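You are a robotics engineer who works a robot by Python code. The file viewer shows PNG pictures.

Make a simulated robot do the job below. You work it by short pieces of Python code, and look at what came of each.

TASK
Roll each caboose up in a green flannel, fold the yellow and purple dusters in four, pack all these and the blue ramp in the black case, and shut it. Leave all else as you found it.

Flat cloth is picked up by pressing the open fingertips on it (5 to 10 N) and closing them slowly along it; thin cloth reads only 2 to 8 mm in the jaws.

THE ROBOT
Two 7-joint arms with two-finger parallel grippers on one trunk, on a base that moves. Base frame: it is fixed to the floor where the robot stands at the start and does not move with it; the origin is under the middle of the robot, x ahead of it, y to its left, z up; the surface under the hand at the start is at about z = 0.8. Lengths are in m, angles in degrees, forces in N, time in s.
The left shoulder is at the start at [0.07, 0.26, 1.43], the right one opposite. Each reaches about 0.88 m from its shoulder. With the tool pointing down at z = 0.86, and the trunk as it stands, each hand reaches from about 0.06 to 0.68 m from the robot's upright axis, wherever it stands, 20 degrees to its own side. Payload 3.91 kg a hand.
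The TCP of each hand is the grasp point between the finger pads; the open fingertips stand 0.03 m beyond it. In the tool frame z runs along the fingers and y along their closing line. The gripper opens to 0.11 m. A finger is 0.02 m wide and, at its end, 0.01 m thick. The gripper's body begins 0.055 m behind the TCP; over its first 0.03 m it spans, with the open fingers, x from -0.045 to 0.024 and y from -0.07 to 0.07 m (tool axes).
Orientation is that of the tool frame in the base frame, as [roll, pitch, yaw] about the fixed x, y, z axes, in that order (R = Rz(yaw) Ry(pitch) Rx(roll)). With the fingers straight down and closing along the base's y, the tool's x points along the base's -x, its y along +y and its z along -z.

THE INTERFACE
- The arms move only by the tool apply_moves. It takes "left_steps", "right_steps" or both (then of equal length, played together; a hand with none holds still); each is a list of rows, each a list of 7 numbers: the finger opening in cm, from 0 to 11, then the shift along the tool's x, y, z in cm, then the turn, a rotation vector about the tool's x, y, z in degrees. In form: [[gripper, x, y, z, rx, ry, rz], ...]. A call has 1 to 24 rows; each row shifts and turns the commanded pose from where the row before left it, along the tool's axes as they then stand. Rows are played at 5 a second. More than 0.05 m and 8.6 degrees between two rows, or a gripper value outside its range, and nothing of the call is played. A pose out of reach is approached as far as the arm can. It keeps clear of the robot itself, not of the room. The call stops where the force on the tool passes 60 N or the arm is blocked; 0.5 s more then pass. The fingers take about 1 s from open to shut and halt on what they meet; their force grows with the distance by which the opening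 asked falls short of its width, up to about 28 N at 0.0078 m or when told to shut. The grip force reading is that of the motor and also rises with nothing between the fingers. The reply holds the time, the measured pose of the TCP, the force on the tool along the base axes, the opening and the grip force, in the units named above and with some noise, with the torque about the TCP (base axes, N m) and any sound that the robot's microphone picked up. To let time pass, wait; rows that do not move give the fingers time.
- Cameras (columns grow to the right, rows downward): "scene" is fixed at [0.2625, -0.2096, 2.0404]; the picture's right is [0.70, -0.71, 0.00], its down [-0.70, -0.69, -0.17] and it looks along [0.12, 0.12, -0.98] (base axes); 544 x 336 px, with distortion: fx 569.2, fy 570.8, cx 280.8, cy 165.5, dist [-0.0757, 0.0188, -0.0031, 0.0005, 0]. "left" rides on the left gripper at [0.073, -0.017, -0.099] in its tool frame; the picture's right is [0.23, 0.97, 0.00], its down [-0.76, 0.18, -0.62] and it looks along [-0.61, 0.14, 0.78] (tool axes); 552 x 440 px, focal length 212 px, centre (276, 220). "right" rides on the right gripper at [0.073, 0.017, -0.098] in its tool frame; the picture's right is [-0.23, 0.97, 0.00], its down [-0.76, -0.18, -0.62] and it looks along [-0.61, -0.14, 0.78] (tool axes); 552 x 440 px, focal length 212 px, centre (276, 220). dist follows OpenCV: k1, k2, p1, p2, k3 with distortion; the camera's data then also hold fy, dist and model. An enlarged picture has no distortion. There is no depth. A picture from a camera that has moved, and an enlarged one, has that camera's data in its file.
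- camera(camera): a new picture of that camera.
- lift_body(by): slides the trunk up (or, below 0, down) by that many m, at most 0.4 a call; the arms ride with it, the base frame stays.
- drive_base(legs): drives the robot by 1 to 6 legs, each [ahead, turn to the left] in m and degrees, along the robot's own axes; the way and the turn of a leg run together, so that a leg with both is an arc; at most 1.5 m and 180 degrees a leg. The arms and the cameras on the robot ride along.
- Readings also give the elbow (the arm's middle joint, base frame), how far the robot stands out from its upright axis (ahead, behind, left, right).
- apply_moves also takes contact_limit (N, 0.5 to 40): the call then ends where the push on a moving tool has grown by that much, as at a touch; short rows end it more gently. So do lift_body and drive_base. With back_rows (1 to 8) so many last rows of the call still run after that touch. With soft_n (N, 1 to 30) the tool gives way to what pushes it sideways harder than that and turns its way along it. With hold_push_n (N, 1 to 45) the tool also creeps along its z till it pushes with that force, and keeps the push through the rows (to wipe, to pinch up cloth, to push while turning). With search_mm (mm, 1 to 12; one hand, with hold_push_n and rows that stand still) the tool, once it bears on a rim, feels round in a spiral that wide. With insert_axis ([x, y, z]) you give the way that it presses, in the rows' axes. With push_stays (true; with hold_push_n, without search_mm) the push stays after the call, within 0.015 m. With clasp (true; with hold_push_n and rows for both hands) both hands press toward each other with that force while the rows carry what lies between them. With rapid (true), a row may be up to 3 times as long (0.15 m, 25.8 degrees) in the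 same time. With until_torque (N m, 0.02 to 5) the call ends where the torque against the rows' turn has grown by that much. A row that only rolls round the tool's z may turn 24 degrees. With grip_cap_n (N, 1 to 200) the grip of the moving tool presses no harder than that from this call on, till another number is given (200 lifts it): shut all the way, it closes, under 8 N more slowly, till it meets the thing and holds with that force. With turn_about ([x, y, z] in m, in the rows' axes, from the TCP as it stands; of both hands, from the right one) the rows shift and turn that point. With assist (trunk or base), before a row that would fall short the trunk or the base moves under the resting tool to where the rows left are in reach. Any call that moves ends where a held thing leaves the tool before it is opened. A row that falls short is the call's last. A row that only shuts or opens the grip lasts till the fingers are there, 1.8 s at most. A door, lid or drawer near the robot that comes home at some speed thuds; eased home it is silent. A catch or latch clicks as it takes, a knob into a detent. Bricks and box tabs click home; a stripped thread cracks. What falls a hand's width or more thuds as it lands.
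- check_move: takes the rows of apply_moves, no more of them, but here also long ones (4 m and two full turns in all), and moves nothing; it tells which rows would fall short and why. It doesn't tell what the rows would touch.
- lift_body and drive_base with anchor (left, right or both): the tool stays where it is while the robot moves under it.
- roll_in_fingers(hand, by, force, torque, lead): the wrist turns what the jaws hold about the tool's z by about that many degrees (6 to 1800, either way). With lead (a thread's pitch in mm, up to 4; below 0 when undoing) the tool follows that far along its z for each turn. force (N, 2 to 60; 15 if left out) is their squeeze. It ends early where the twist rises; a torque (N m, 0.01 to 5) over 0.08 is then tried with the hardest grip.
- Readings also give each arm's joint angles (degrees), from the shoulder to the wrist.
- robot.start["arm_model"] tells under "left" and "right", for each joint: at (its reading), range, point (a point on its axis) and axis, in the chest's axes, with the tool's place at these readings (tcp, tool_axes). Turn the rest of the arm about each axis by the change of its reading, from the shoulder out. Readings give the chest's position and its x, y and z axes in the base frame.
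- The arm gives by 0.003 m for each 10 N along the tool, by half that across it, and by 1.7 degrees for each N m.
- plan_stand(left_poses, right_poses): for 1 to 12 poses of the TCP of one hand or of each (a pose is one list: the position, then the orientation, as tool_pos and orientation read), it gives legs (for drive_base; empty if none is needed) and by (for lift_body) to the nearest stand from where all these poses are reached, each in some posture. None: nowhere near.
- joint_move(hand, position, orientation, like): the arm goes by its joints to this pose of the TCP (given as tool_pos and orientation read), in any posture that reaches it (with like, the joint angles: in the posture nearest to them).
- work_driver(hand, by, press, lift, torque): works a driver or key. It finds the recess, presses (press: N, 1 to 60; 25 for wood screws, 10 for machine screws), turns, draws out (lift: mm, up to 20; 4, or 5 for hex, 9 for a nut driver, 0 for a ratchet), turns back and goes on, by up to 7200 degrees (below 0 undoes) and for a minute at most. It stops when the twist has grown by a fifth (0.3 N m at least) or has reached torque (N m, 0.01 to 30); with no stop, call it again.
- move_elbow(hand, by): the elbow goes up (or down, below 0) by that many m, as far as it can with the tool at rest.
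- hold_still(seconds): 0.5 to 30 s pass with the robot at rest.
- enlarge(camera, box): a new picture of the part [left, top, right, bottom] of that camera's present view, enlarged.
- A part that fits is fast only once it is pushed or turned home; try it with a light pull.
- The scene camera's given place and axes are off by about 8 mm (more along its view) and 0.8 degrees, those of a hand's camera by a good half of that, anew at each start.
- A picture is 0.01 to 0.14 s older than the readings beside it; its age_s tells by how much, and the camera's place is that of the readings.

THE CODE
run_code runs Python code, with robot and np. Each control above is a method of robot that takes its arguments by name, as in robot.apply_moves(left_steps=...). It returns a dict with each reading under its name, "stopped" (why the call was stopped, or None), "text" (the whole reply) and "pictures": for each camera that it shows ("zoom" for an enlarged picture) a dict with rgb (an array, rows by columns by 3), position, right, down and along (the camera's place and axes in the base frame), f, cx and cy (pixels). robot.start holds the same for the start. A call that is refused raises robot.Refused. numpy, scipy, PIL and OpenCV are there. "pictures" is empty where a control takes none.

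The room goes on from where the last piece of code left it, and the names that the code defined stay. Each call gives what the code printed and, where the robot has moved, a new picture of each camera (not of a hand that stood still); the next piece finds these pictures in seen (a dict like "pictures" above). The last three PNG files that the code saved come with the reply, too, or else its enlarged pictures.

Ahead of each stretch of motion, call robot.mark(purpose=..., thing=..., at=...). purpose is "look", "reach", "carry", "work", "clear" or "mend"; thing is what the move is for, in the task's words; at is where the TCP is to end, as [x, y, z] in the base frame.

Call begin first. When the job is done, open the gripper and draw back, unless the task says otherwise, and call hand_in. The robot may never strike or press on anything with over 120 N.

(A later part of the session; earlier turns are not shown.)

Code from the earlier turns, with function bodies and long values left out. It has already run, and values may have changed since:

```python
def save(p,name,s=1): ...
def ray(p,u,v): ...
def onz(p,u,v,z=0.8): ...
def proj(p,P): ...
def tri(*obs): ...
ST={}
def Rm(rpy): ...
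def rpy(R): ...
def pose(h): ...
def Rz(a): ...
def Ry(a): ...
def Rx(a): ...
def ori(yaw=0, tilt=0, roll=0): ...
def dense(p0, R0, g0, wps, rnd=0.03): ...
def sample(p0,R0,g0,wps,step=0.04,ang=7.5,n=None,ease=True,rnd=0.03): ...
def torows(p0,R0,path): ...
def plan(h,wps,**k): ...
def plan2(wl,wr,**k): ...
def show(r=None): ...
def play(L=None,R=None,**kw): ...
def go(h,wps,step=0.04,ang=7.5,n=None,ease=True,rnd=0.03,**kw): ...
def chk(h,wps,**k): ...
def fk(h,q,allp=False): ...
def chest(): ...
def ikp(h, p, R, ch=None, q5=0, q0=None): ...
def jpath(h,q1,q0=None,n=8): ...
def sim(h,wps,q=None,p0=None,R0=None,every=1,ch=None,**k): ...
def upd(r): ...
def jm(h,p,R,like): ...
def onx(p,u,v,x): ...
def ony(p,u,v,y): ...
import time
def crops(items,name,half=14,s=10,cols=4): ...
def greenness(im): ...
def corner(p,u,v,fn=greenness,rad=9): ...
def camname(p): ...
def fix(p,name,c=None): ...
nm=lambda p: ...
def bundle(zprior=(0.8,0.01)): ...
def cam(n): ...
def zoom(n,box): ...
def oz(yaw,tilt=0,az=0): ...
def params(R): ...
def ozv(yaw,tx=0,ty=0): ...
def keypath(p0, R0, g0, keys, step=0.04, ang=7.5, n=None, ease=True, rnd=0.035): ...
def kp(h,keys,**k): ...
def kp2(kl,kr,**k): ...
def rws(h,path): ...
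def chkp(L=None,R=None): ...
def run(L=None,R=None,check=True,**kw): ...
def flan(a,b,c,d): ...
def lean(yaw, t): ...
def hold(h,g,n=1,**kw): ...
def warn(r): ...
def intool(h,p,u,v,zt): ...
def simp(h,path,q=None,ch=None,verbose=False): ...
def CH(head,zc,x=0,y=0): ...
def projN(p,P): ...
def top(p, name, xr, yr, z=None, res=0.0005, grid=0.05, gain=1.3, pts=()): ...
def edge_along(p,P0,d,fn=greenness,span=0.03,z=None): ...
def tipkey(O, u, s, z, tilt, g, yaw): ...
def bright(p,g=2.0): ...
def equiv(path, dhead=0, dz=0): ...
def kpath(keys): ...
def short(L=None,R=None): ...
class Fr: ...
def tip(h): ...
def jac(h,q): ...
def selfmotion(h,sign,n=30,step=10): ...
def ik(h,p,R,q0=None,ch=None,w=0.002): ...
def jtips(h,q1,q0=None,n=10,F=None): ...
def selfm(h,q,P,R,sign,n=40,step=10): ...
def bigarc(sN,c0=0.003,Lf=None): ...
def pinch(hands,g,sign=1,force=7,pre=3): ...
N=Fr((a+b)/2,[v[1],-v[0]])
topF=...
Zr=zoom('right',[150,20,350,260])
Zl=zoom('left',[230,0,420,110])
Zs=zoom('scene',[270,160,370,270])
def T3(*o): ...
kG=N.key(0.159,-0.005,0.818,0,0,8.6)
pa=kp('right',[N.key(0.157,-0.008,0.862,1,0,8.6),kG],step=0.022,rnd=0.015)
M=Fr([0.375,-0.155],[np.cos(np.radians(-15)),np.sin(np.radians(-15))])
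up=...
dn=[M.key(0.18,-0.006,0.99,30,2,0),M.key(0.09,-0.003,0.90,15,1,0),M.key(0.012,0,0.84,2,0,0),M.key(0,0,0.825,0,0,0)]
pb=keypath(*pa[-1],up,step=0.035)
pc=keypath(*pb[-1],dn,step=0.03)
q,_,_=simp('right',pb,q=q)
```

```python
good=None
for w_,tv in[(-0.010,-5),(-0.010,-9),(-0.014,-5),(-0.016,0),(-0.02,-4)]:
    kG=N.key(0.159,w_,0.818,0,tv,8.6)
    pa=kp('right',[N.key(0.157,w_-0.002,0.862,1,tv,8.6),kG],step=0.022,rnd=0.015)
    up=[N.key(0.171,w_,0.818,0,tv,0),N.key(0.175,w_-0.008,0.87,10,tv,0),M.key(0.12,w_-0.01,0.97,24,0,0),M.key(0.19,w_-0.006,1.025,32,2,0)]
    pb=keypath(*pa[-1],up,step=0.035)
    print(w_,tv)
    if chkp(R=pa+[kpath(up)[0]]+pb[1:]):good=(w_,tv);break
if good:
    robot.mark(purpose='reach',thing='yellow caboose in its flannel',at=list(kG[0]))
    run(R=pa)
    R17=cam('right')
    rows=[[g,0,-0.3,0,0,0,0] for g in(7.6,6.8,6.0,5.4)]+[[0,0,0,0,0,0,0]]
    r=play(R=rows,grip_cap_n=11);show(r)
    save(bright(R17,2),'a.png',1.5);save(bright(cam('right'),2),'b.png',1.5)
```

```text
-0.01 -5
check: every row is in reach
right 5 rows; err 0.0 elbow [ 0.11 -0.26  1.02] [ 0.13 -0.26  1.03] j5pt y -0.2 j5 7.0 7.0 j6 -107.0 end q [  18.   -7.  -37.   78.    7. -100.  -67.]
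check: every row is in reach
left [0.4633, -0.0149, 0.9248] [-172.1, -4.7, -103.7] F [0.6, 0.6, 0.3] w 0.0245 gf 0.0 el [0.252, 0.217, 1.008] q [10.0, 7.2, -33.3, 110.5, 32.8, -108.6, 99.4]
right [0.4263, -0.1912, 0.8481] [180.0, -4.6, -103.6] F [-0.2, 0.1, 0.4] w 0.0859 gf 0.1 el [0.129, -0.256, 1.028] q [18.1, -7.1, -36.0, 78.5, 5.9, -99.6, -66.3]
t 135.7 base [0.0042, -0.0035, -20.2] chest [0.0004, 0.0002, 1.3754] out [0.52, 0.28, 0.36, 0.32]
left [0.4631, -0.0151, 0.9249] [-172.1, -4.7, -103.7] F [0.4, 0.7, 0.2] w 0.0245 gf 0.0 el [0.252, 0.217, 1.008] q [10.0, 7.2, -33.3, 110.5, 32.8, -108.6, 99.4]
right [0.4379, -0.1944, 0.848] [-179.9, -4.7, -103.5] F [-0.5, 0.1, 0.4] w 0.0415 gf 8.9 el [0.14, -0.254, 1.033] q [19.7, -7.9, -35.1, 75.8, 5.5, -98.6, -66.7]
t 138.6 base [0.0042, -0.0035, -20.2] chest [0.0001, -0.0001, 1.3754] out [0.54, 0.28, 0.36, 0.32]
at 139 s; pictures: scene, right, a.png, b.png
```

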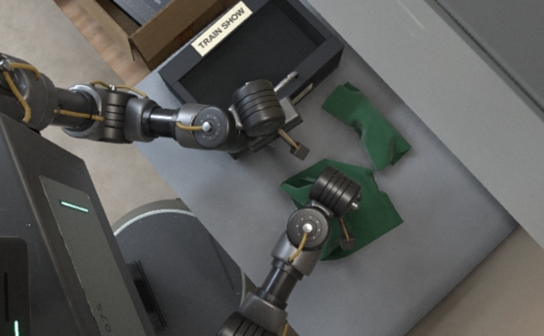

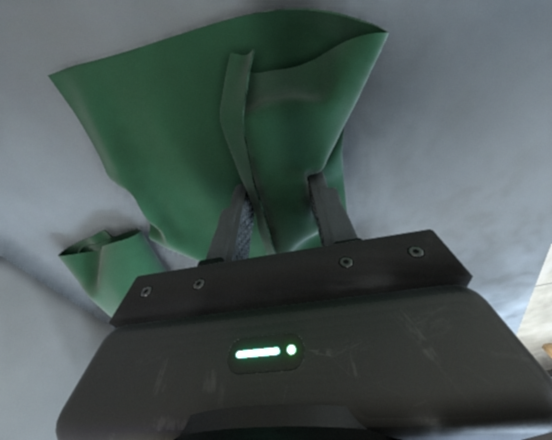

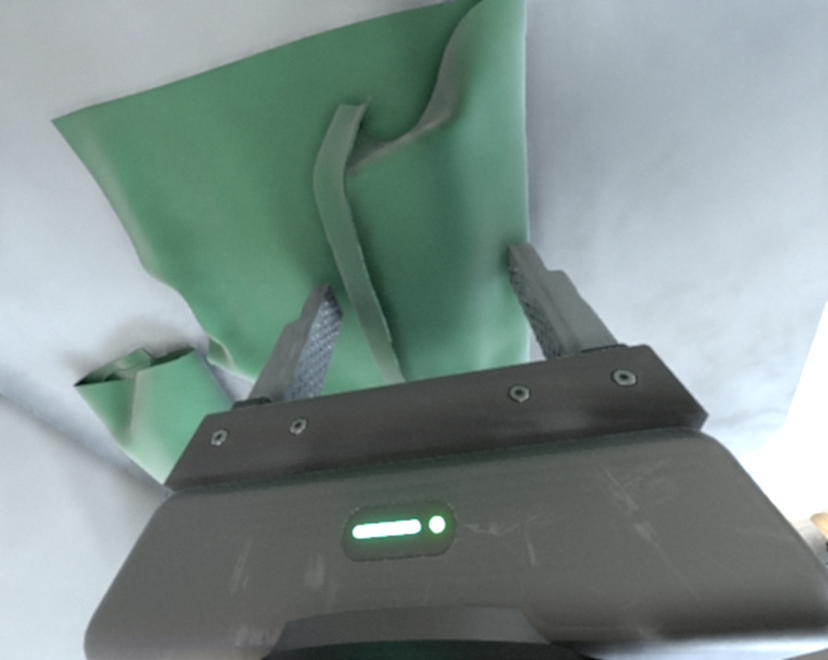

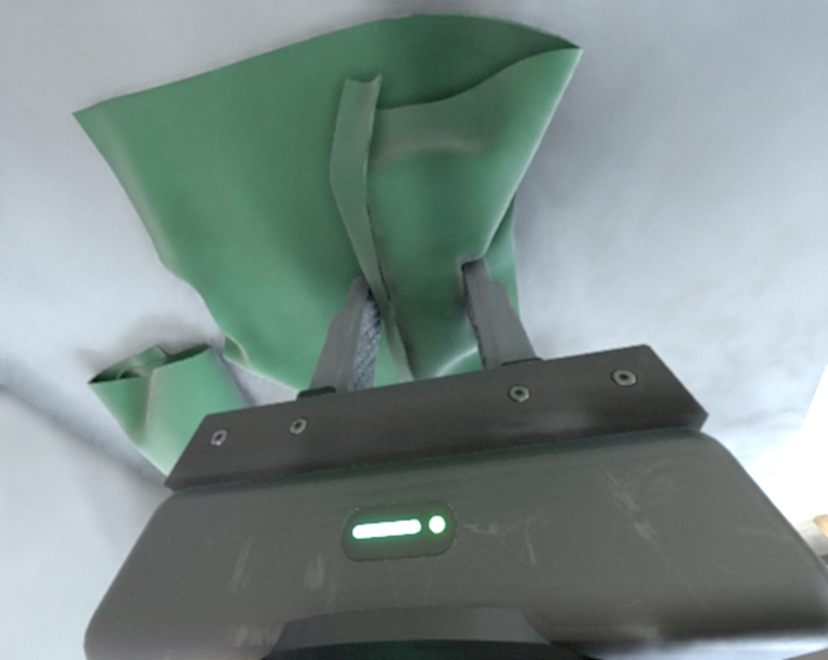

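```python
robot.mark(purpose='mend',thing='green flannel: let the tucked corner drop open',at=list(up[-1][0]))
f0=ST['right_contact_force']
pb1=kp('right',up[1:2],step=0.02);pb2=keypath(*pb1[-1],up[2:],step=0.035)
q,_,E1=simp('right',pb1);q,_,E2=simp('right',pb2,q=q)
assert chkp(R=pb1+pb2)
run(R=pb1,check=False)
if abs(ST['right_width']-0.0415)<0.004 and ST['right_contact_force'][2]<-0.3:
    run(R=kp('right',up[2:],step=0.035),check=False)
save(bright(zoom('scene',[270,90,450,260]),1.7),'a.png',2)
```

```text
right 4 rows; err 0.0 elbow [ 0.12 -0.29  1.03] [ 0.13 -0.26  1.03] j5pt y -0.2 j5 6.0 6.0 j6 -101.0 end q [  19.   -2.  -42.   91.    6. -101.  -62.]
right 7 rows; err 0.0 elbow [ 0.12 -0.31  1.03] [ 0.19 -0.29  1.06] j5pt y -0.22 j5 6.0 7.0 j6 -102.0 end q [ 31.  -3. -39.  99.   6. -97. -61.]
check: every row is in reach
left [0.463, -0.0152, 0.9248] [-172.1, -4.7, -103.7] F [0.4, 0.5, 0.2] w 0.0245 gf 0.0 el [0.252, 0.217, 1.008] q [10.0, 7.2, -33.2, 110.5, 32.8, -108.6, 99.4]
right [0.4341, -0.2017, 0.9001] [-170.0, -5.0, -103.9] F [-0.2, 0.2, -0.7] w 0.0415 gf 9.7 el [0.121, -0.287, 1.025] q [18.7, -1.9, -41.6, 91.6, 5.9, -101.6, -61.5]
t 139.8 base [0.0042, -0.0035, -20.2] chest [0.0001, -0.0002, 1.3754] out [0.52, 0.28, 0.36, 0.33]
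left [0.4631, -0.015, 0.9248] [-172.1, -4.7, -103.7] F [0.7, 0.4, 0.4] w 0.0245 gf 0.0 el [0.252, 0.217, 1.008] q [10.0, 7.2, -33.3, 110.5, 32.8, -108.6, 99.4]
right [0.5394, -0.2168, 1.0497] [-148.2, 1.5, -104.3] F [-0.2, 0.2, -0.7] w 0.0415 gf 10.0 el [0.19, -0.305, 1.064] q [30.8, -3.1, -38.8, 98.5, 4.4, -97.0, -59.8]
t 141.8 base [0.0042, -0.0035, -20.2] chest [0.0001, -0.0001, 1.3754] out [0.62, 0.28, 0.36, 0.32]
at 142 s; pictures: scene, right, a.png
```

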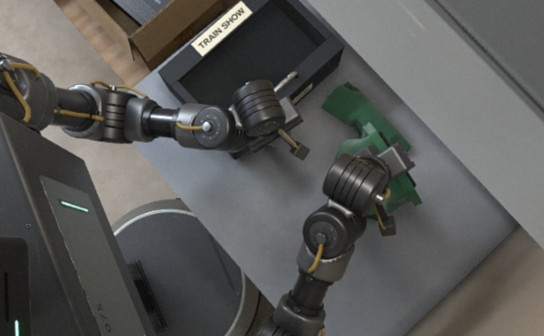

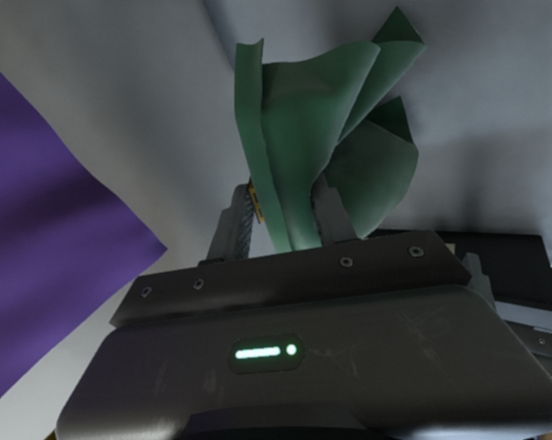

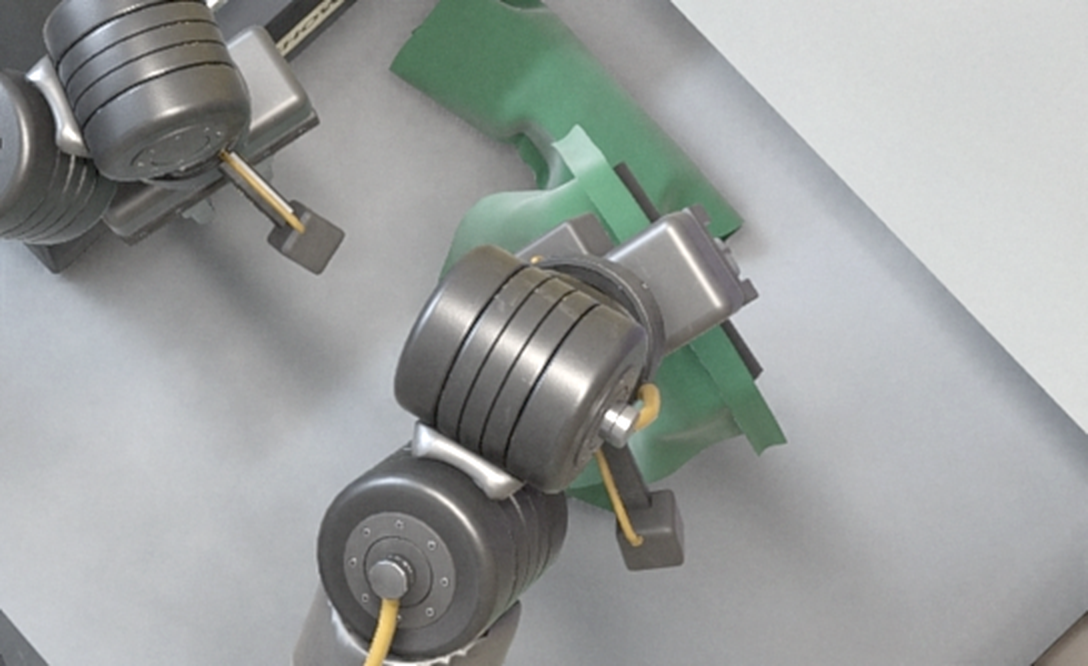

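```python
Zr=zoom('right',[220,0,460,250]);save(bright(Zr,2.2),'a.png',2)
L10=cam('left');save(bright(L10,1.5),'b.png',2)
R18=cam('right')
for u,v in[(398,7),(425,43),(402,97),(412,142)]:print(u,v,M.loc(onz(R18,u,v,0.802)).round(3))
```

```text
398 7 [ 0.159 -0.091  0.802]
425 43 [ 0.13  -0.056  0.802]
402 97 [ 0.145 -0.006  0.802]
412 142 [0.125 0.052 0.802]
at 146 s; pictures: a.png, b.png
```

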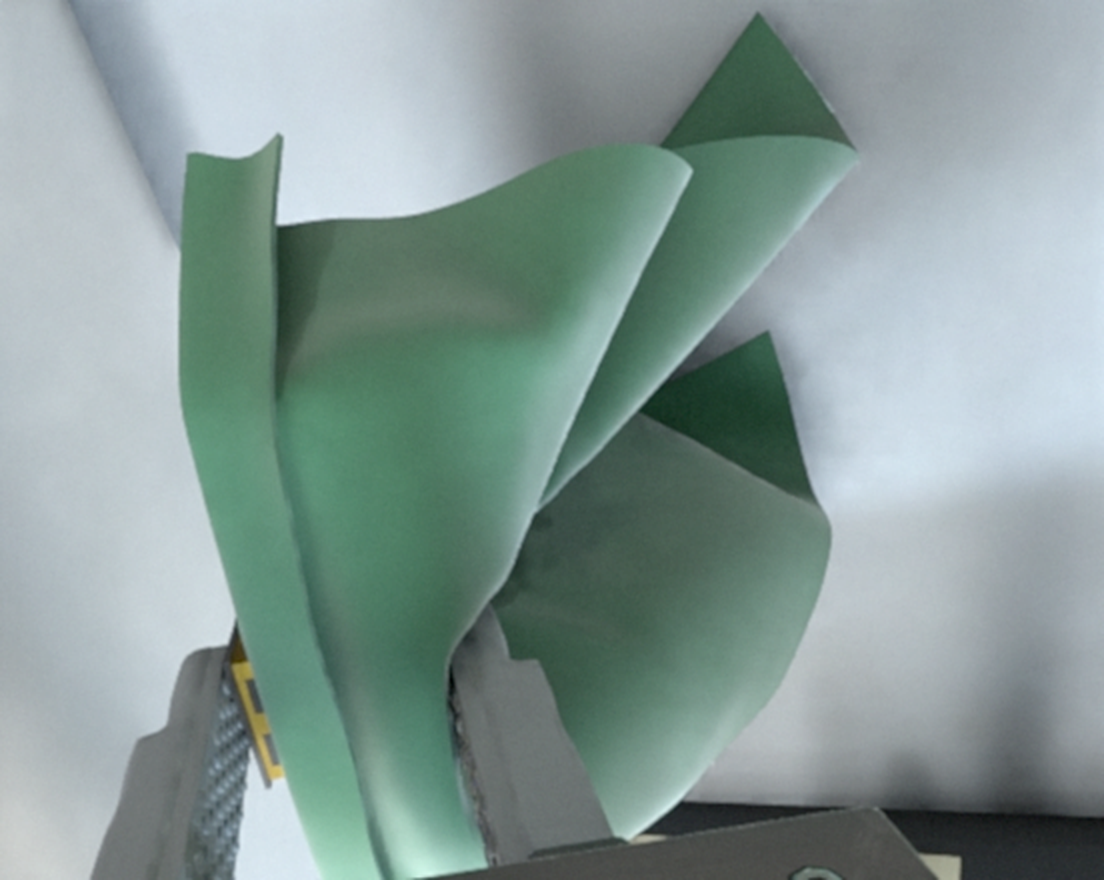

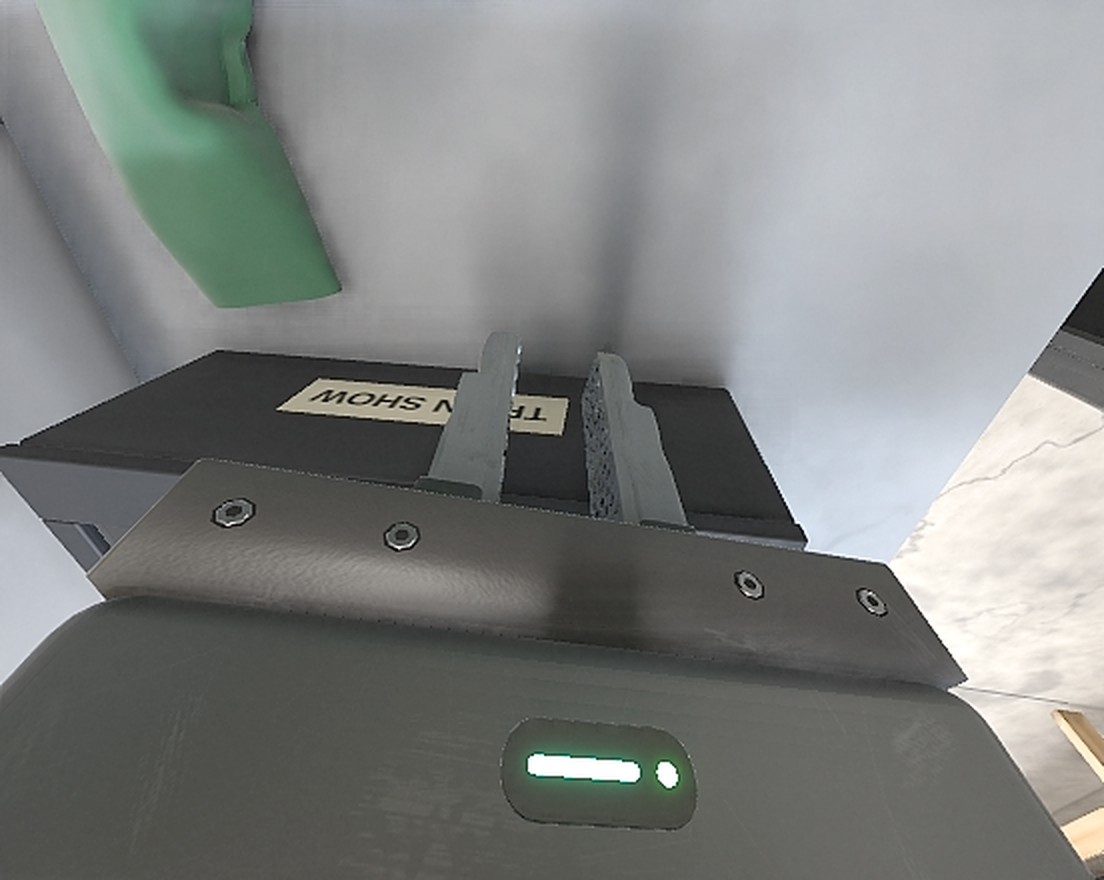

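```python
run(R=kp('right',[M.key(0.185,-0.016,1.07,32,2,0)],step=0.025))
time.sleep(1)
Zr=zoom('right',[220,0,480,260]);save(bright(Zr,2.2),'a.png',2)
Zs=zoom('scene',[310,100,450,240]);save(bright(Zs,1.7),'b.png',2)
```

```text
right 2 rows; err 0.0 elbow [ 0.2  -0.3   1.07] [ 0.21 -0.3   1.07] j5pt y -0.22 j5 4.0 4.0 j6 -104.0 end q [  33.   -5.  -37.  103.    4. -104.  -61.]
check: every row is in reach
left [0.4632, -0.0149, 0.9247] [-172.1, -4.7, -103.7] F [0.4, 0.8, 0.2] w 0.0245 gf 0.1 el [0.252, 0.217, 1.008] q [10.0, 7.2, -33.3, 110.5, 32.8, -108.6, 99.4]
right [0.5332, -0.2156, 1.095] [-148.1, 1.9, -103.8] F [-0.3, -0.1, -0.8] w 0.0415 gf 9.5 el [0.204, -0.299, 1.074] q [32.9, -4.8, -36.5, 103.2, 3.6, -104.1, -61.4]
t 148.7 base [0.0042, -0.0035, -20.2] chest [0.0004, 0.0001, 1.3754] out [0.62, 0.28, 0.36, 0.32]
at 151 s; pictures: scene, right, a.png, b.png
```

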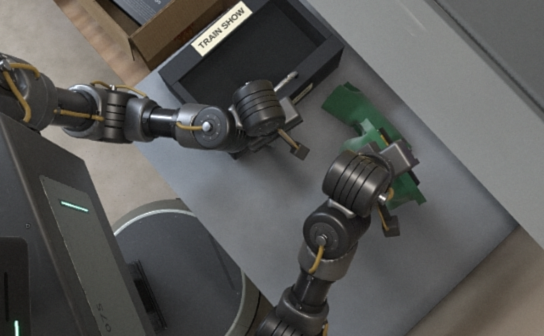

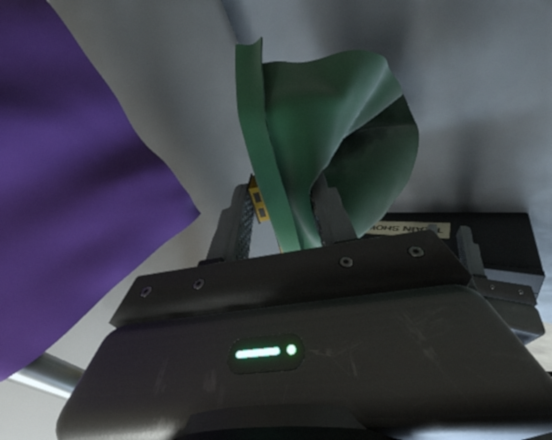

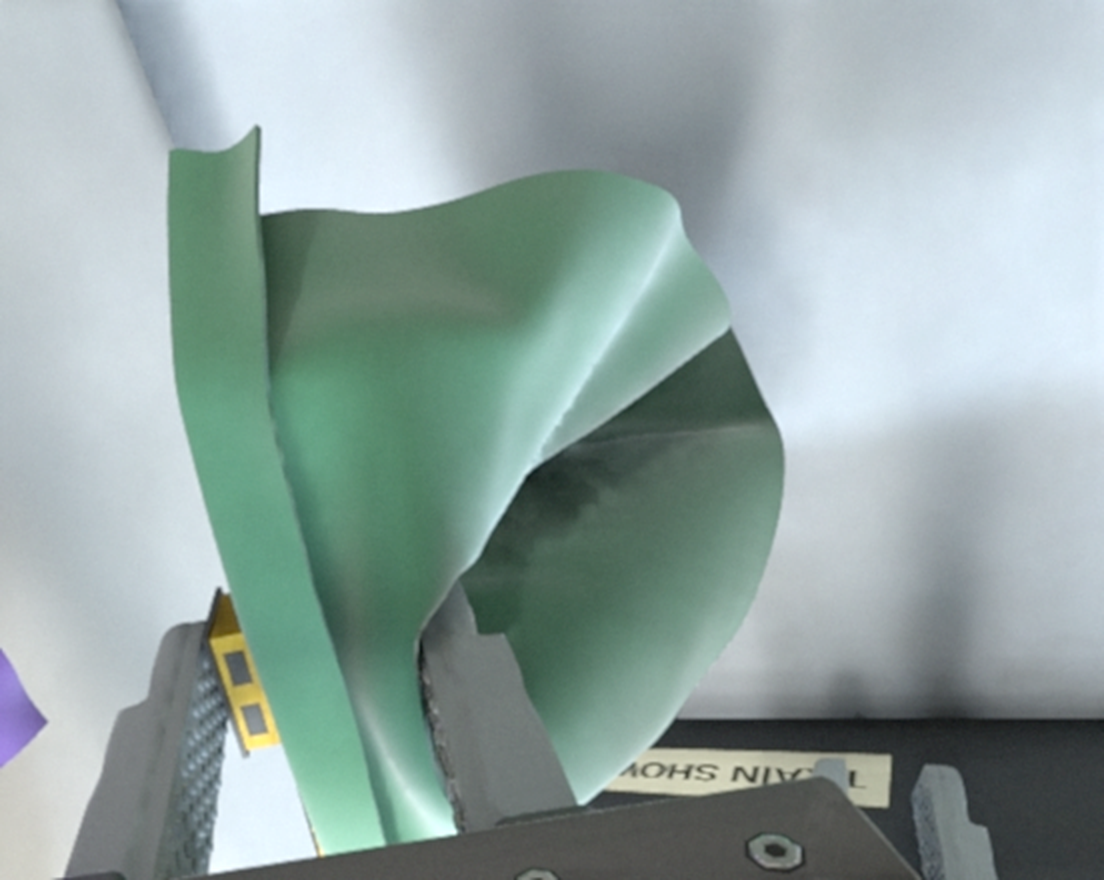

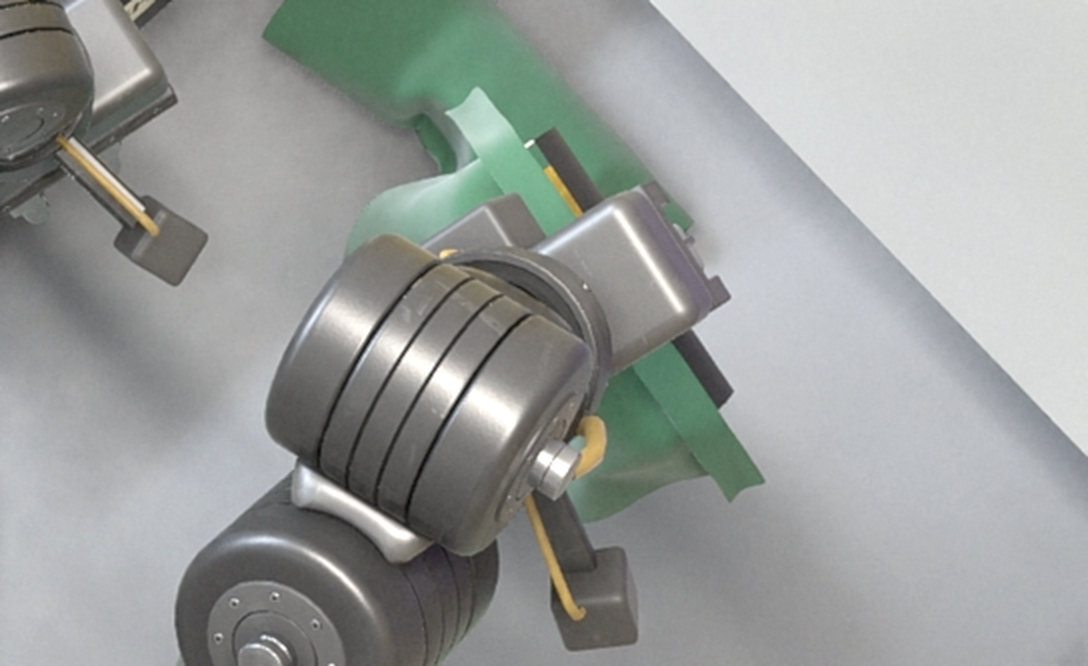

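```python
dn=[M.key(0.205,-0.012,1.02,27,1,0),M.key(0.17,-0.012,0.975,21,0,0),M.key(0.085,-0.012,0.895,9,-3,0),M.key(0.005,-0.012,0.84,1,-5,0),M.key(-0.035,-0.012,0.83,0,-5,0)]
robot.mark(purpose='carry',thing='yellow caboose in its flannel',at=list(dn[-1][0]))
run(R=kp('right',dn,step=0.03,rnd=0.02))
Zr=zoom('right',[20,0,440,280]);save(bright(Zr,2.2),'a.png',2)
Zs=zoom('scene',[230,130,420,300]);save(bright(Zs,1.7),'b.png',2)
```

```text
right 13 rows; err 0.0 elbow [ 0.06 -0.29  1.01] [ 0.21 -0.26  1.07] j5pt y -0.22 j5 4.0 5.0 j6 -107.0 end q [   9.   -1.  -46.   96.    5. -107.  -55.]
check: every row is in reach
left [0.4633, -0.015, 0.9247] [-172.1, -4.7, -103.7] F [0.3, 0.4, 0.4] w 0.0245 gf 0.0 el [0.252, 0.217, 1.008] q [10.0, 7.1, -33.2, 110.5, 32.8, -108.6, 99.4]
right [0.34, -0.1545, 0.8594] [-179.8, -5.0, -105.1] F [-0.1, 0.2, -0.5] w 0.0415 gf 9.4 el [0.0641, -0.268, 1.006] q [9.4, -1.2, -46.5, 96.0, 7.1, -106.6, -56.1]
t 154.7 base [0.0042, -0.0035, -20.2] chest [0.0005, 0.0002, 1.3756] out [0.49, 0.28, 0.36, 0.33]
at 156 s; pictures: scene, right, a.png, b.png
```

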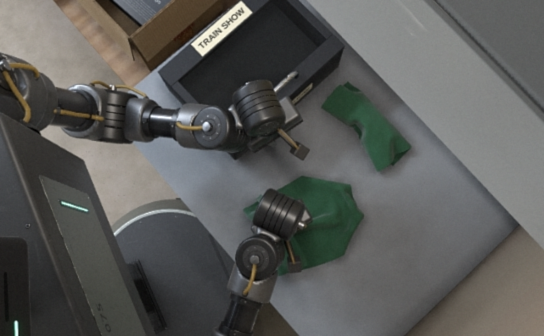

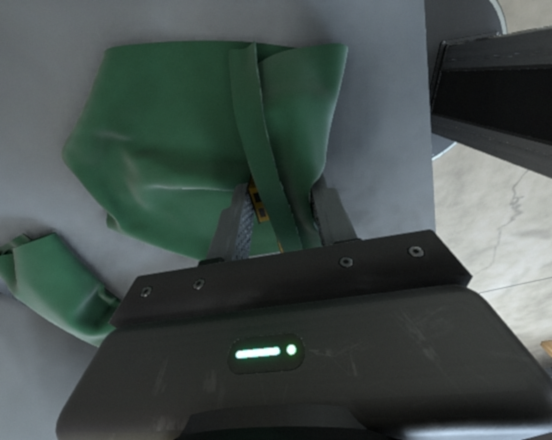

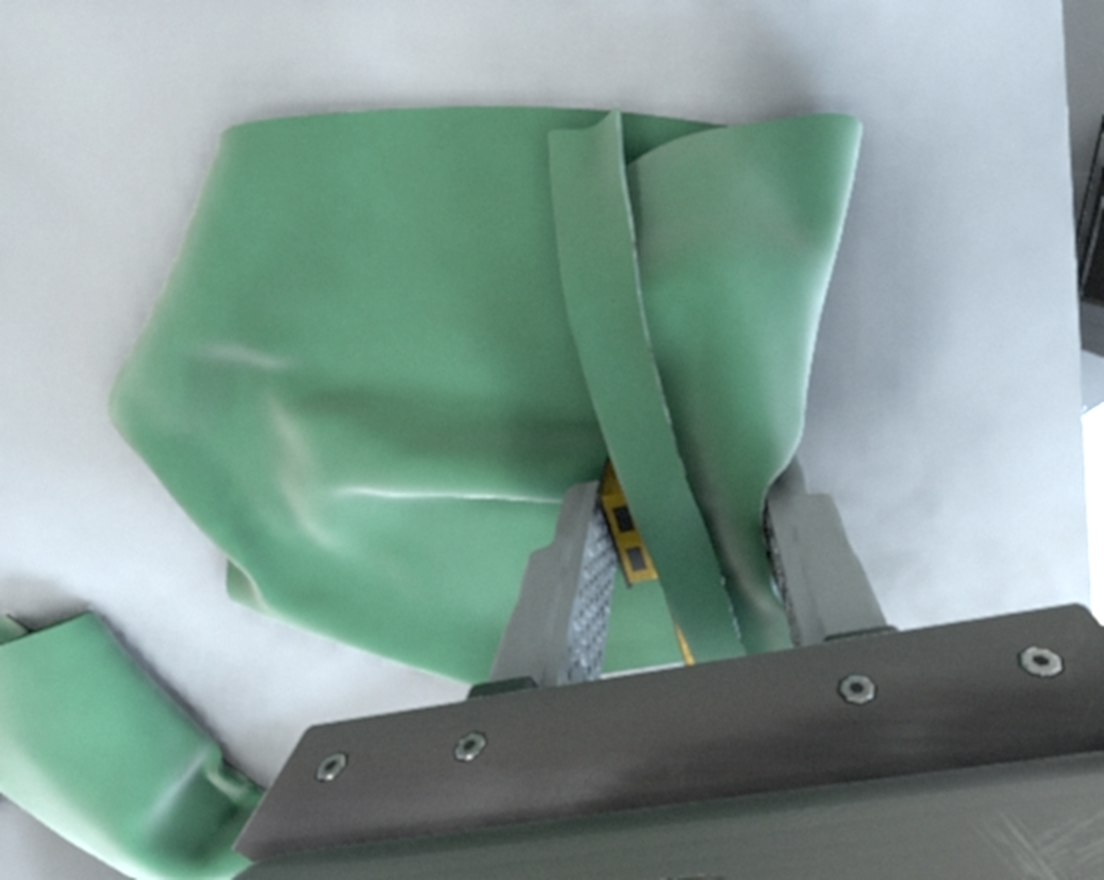

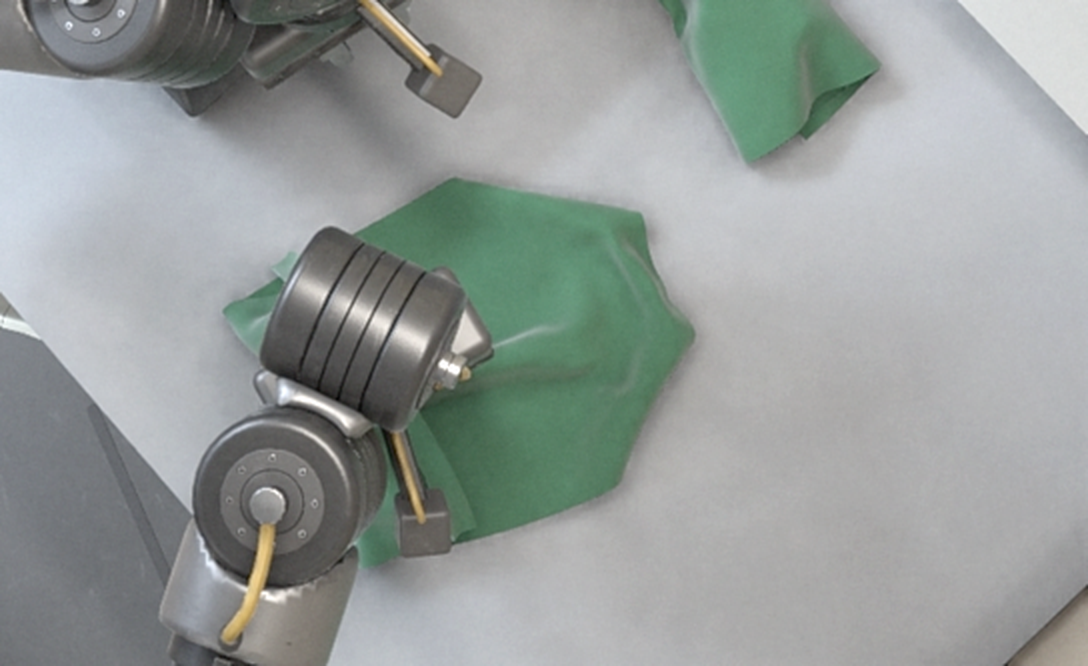

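```python
r=play(R=[[0,0,0,0.5,0,0,0],[0,0,0,0.4,0,0,0],[0,0,0,0.3,0,0,0],[0,0,0,0.3,0,0,0],[0,0,0,0.3,0,0,0]],contact_limit=2.0);show(r)
p,R=pose('right');y0,tx,ty=params(R);print(M.loc(tip('right')))
e1=np.array([0.297,-0.305,p[2]])
pa=kp('right',[(e1,y0+3,tx,ty,0)],step=0.02)
q,_,E=simp('right',pa);assert chkp(R=pa) and E[:,1].min()>-0.37
robot.mark(purpose='mend',thing='green flannel: slide to open the tucked corners',at=list(e1))
r=play(R=rws('right',pa),hold_push_n=3);show(r)
Zs=zoom('scene',[260,170,450,336]);save(bright(Zs,1.7),'b.png',2)
```

```text
!! stopped in row 4 (right hand): the force on the tool changed by as much as was asked; the commanded pose now lies on the row's line, as far along as the tool got
STOPPED: stopped in row 4 (right hand): the force on the tool changed by as much as was asked; the commanded pose now lies on the row's line, as far along as the tool got
left [0.4631, -0.015, 0.9247] [-172.1, -4.7, -103.7] F [0.4, 0.5, 0.4] w 0.0245 gf 0.1 el [0.252, 0.217, 1.008] q [10.0, 7.2, -33.2, 110.5, 32.8, -108.6, 99.4]
right [0.3401, -0.1556, 0.8489] [-179.8, -5.0, -105.1] F [-0.1, 0.1, 1.0] w 0.0415 gf 9.6 el [0.062, -0.268, 1.006] q [9.1, -1.3, -46.1, 94.3, 7.0, -104.7, -56.3]
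t 159.2 base [0.0042, -0.0035, -20.2] chest [0.0002, -0.0, 1.3756] out [0.49, 0.28, 0.36, 0.33]
[-0.0335 -0.0122  0.819 ]
right 9 rows; err 0.0 elbow [-0.01 -0.31  1.  ] [ 0.06 -0.27  1.  ] j5pt y -0.29 j5 6.0 7.0 j6 -105.0 end q [   0.    7.  -24.  105.    6. -104.  -79.]
check: every row is in reach
left [0.463, -0.0151, 0.9249] [-172.1, -4.7, -103.7] F [0.3, 0.6, 0.5] w 0.0245 gf 0.0 el [0.252, 0.217, 1.008] q [10.0, 7.2, -33.2, 110.5, 32.8, -108.6, 99.4]
right [0.2967, -0.3055, 0.8489] [-179.9, -4.8, -102.3] F [0.0, 0.2, 0.4] w 0.0415 gf 9.2 el [-0.008, -0.305, 0.998] q [-0.1, 6.2, -23.2, 105.7, 3.9, -104.3, -78.5]
t 161.9 base [0.0042, -0.0035, -20.2] chest [0.0001, -0.0001, 1.3756] out [0.49, 0.28, 0.36, 0.35]
at 162 s; pictures: scene, right, b.png
```

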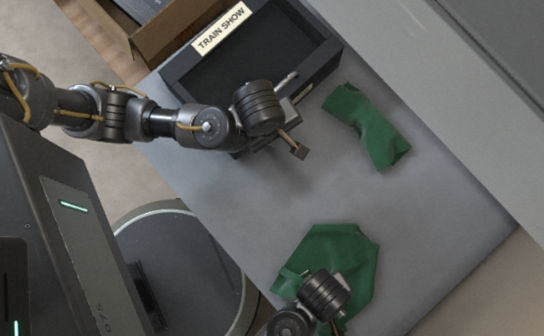

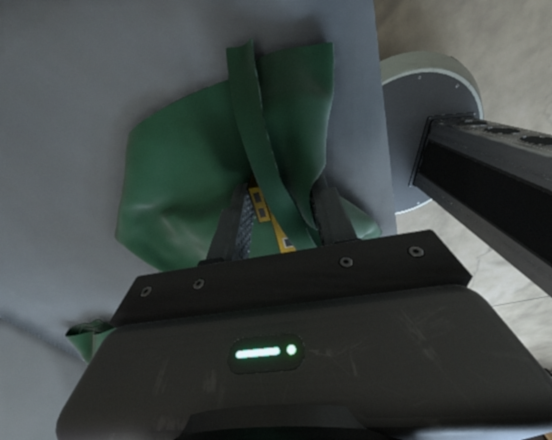

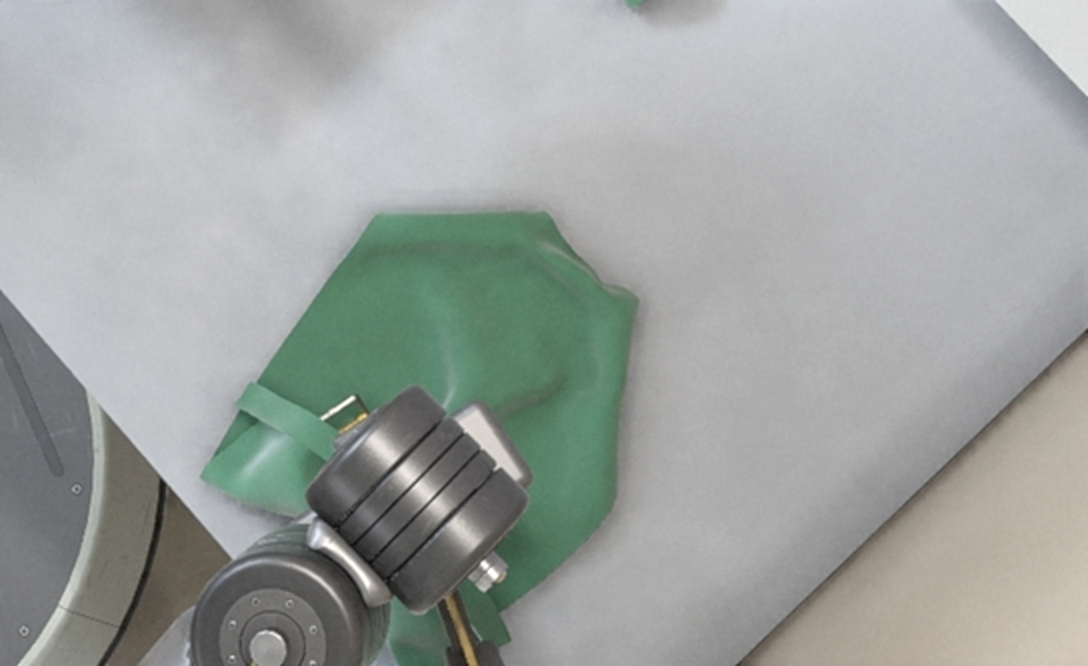

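```python
import inspect
ps=cam('scene'); pr=cam('right'); pl=cam('left')
print(pose('right'),pose('left'))
save(ps,'s.png') if False else None
```

```text
(array([ 0.2967, -0.3055,  0.8489]), array([[-0.2123, -0.9771, -0.0161],
       [-0.9736,  0.2129, -0.0821],
       [ 0.0837, -0.0017, -0.9965]])) (array([ 0.463 , -0.0151,  0.9249]), array([[-0.236 , -0.965 ,  0.1143],
       [-0.9683,  0.2236, -0.1114],
       [ 0.0819, -0.137 , -0.9872]]))
at 165 s; pictures: none, as the robot has not moved
```

```python
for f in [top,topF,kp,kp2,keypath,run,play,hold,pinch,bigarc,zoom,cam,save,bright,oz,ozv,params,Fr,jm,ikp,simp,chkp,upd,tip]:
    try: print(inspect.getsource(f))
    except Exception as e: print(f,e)
save(ps,'s.png',2); save(bright(pr,1.5),'r.png',2) if False else None
```

```text
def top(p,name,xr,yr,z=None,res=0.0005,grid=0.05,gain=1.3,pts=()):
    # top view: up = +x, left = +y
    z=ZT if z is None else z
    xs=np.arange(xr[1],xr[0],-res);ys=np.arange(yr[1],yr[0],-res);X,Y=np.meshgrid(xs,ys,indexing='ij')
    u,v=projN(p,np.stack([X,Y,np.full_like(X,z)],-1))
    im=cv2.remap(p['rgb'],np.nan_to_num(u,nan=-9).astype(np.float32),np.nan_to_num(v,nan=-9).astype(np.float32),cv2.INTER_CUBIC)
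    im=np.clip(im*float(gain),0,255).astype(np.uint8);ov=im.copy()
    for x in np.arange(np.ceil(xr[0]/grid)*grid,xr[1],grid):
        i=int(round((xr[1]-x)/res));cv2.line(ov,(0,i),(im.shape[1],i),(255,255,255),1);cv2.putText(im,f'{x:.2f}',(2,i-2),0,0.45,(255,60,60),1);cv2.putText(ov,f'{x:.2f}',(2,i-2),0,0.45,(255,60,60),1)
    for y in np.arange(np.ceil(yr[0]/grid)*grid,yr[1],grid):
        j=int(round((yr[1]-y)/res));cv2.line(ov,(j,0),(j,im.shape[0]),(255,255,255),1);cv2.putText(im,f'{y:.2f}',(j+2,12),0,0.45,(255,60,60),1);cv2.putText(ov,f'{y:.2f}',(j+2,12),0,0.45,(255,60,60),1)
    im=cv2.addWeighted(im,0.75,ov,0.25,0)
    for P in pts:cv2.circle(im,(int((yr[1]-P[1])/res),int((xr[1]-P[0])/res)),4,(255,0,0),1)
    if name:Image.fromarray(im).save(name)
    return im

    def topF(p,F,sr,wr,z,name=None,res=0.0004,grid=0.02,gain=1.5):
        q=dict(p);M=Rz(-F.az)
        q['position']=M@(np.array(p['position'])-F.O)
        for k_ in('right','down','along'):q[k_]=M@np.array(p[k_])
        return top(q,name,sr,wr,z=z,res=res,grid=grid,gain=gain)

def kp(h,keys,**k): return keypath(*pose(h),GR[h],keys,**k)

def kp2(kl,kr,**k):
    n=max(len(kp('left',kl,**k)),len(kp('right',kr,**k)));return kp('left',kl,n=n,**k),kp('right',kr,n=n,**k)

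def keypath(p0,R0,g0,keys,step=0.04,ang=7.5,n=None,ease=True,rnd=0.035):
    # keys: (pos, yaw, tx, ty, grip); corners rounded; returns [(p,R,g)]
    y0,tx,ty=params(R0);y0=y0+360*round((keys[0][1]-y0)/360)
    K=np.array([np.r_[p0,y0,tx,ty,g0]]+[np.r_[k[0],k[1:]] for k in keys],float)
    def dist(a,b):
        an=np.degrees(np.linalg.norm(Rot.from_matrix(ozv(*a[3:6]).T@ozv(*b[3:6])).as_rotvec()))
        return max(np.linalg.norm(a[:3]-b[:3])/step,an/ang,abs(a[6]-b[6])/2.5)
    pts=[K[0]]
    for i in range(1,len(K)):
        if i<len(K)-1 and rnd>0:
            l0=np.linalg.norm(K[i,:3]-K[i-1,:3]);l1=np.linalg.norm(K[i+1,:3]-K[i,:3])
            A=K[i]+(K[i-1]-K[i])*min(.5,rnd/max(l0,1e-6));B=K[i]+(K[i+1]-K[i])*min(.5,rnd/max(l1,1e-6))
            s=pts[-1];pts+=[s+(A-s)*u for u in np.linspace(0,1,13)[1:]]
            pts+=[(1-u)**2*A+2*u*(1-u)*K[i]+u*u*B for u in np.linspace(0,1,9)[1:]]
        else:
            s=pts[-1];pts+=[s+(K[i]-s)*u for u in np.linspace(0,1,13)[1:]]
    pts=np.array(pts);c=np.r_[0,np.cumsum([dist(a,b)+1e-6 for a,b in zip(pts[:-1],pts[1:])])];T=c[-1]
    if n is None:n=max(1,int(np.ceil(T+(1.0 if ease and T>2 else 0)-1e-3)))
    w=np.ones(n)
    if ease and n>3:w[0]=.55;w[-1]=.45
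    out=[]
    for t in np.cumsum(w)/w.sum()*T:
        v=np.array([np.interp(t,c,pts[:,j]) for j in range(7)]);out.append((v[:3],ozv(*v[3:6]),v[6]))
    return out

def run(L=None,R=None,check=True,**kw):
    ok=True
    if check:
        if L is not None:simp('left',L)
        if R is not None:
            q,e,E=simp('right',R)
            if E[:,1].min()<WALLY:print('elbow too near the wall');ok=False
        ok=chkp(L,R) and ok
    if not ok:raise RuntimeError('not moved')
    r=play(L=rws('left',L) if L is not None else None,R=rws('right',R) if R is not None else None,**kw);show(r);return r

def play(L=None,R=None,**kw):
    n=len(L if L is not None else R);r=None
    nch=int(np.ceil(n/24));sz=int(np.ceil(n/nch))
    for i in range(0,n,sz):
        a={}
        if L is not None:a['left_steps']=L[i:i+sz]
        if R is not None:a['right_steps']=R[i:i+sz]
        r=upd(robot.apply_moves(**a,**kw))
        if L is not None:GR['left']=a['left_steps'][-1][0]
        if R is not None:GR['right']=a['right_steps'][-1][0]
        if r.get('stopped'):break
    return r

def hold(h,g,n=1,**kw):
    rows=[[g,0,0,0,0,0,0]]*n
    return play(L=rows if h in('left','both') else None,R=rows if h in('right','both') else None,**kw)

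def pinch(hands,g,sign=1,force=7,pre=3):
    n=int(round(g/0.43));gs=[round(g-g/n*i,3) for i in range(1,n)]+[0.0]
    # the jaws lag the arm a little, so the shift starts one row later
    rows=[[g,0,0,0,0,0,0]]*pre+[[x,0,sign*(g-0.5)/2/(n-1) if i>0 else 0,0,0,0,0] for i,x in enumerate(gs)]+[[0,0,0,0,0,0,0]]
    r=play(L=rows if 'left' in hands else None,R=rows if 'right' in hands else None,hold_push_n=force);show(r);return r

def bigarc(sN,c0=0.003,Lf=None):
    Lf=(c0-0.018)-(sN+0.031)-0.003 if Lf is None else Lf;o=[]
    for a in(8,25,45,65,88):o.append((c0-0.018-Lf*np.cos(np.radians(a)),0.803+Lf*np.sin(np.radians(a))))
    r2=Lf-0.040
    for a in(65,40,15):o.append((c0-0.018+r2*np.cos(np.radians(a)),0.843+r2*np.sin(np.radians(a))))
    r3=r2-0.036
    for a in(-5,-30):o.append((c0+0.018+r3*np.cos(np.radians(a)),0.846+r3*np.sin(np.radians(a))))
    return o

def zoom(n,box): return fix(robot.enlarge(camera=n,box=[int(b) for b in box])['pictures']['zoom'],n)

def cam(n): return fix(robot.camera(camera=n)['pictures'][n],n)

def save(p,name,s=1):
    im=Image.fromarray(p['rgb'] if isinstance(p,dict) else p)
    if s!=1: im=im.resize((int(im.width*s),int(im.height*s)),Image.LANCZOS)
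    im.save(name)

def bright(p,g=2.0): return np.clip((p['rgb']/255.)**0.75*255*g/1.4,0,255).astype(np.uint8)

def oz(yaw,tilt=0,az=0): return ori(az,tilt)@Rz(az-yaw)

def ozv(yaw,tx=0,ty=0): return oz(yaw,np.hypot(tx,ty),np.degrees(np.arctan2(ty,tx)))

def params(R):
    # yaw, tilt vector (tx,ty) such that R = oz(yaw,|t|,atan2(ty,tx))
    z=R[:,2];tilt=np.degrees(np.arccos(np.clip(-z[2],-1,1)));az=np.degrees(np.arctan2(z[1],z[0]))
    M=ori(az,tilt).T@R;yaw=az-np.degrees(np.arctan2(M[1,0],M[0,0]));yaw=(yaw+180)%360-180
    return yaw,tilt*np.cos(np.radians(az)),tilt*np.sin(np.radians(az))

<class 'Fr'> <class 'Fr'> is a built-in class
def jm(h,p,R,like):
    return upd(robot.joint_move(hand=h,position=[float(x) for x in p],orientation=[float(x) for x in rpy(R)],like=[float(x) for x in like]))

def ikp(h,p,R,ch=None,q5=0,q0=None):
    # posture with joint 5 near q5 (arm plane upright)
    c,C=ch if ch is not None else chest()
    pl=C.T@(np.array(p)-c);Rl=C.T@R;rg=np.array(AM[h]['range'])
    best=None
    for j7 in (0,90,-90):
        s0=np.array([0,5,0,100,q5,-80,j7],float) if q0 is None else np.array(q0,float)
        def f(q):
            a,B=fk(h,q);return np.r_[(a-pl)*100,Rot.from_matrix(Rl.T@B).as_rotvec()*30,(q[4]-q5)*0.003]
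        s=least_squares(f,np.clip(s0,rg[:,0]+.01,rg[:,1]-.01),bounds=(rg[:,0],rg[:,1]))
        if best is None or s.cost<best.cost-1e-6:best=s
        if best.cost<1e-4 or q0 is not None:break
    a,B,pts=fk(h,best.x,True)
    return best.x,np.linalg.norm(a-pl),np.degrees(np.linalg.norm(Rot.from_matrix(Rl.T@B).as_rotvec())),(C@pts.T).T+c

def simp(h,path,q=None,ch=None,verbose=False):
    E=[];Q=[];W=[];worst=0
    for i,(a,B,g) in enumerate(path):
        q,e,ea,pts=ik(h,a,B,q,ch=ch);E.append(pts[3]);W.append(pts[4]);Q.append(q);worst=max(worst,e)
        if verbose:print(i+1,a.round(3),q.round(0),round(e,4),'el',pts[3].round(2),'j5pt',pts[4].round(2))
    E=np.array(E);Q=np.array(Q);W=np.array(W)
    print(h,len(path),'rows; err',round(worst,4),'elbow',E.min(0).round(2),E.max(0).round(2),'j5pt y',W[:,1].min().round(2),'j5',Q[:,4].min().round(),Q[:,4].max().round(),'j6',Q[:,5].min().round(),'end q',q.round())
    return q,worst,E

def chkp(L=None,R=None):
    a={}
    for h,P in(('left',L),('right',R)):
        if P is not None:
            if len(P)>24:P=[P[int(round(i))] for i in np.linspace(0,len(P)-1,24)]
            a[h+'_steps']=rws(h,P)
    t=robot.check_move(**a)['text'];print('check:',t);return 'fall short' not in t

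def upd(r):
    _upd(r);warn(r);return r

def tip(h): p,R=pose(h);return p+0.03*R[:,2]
at 165 s; pictures: s.png
```

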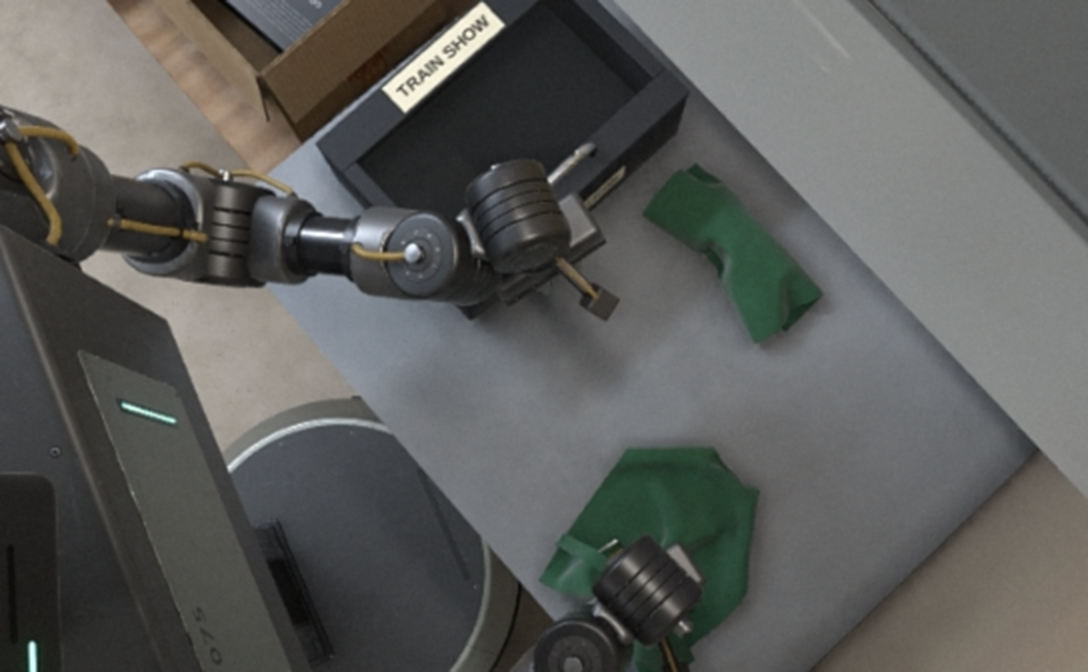

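```python
z=zoom('scene',[250,190,410,336])
top(z,'t1.png',(0.2,0.56),(-0.46,-0.08),z=0.801,res=0.0005,grid=0.05,gain=1.8)
save(bright(pr,1.8),'r.png',2); save(bright(pl,1.8),'l.png',2)
```

```text
at 167 s; pictures: t1.png, r.png, l.png
```

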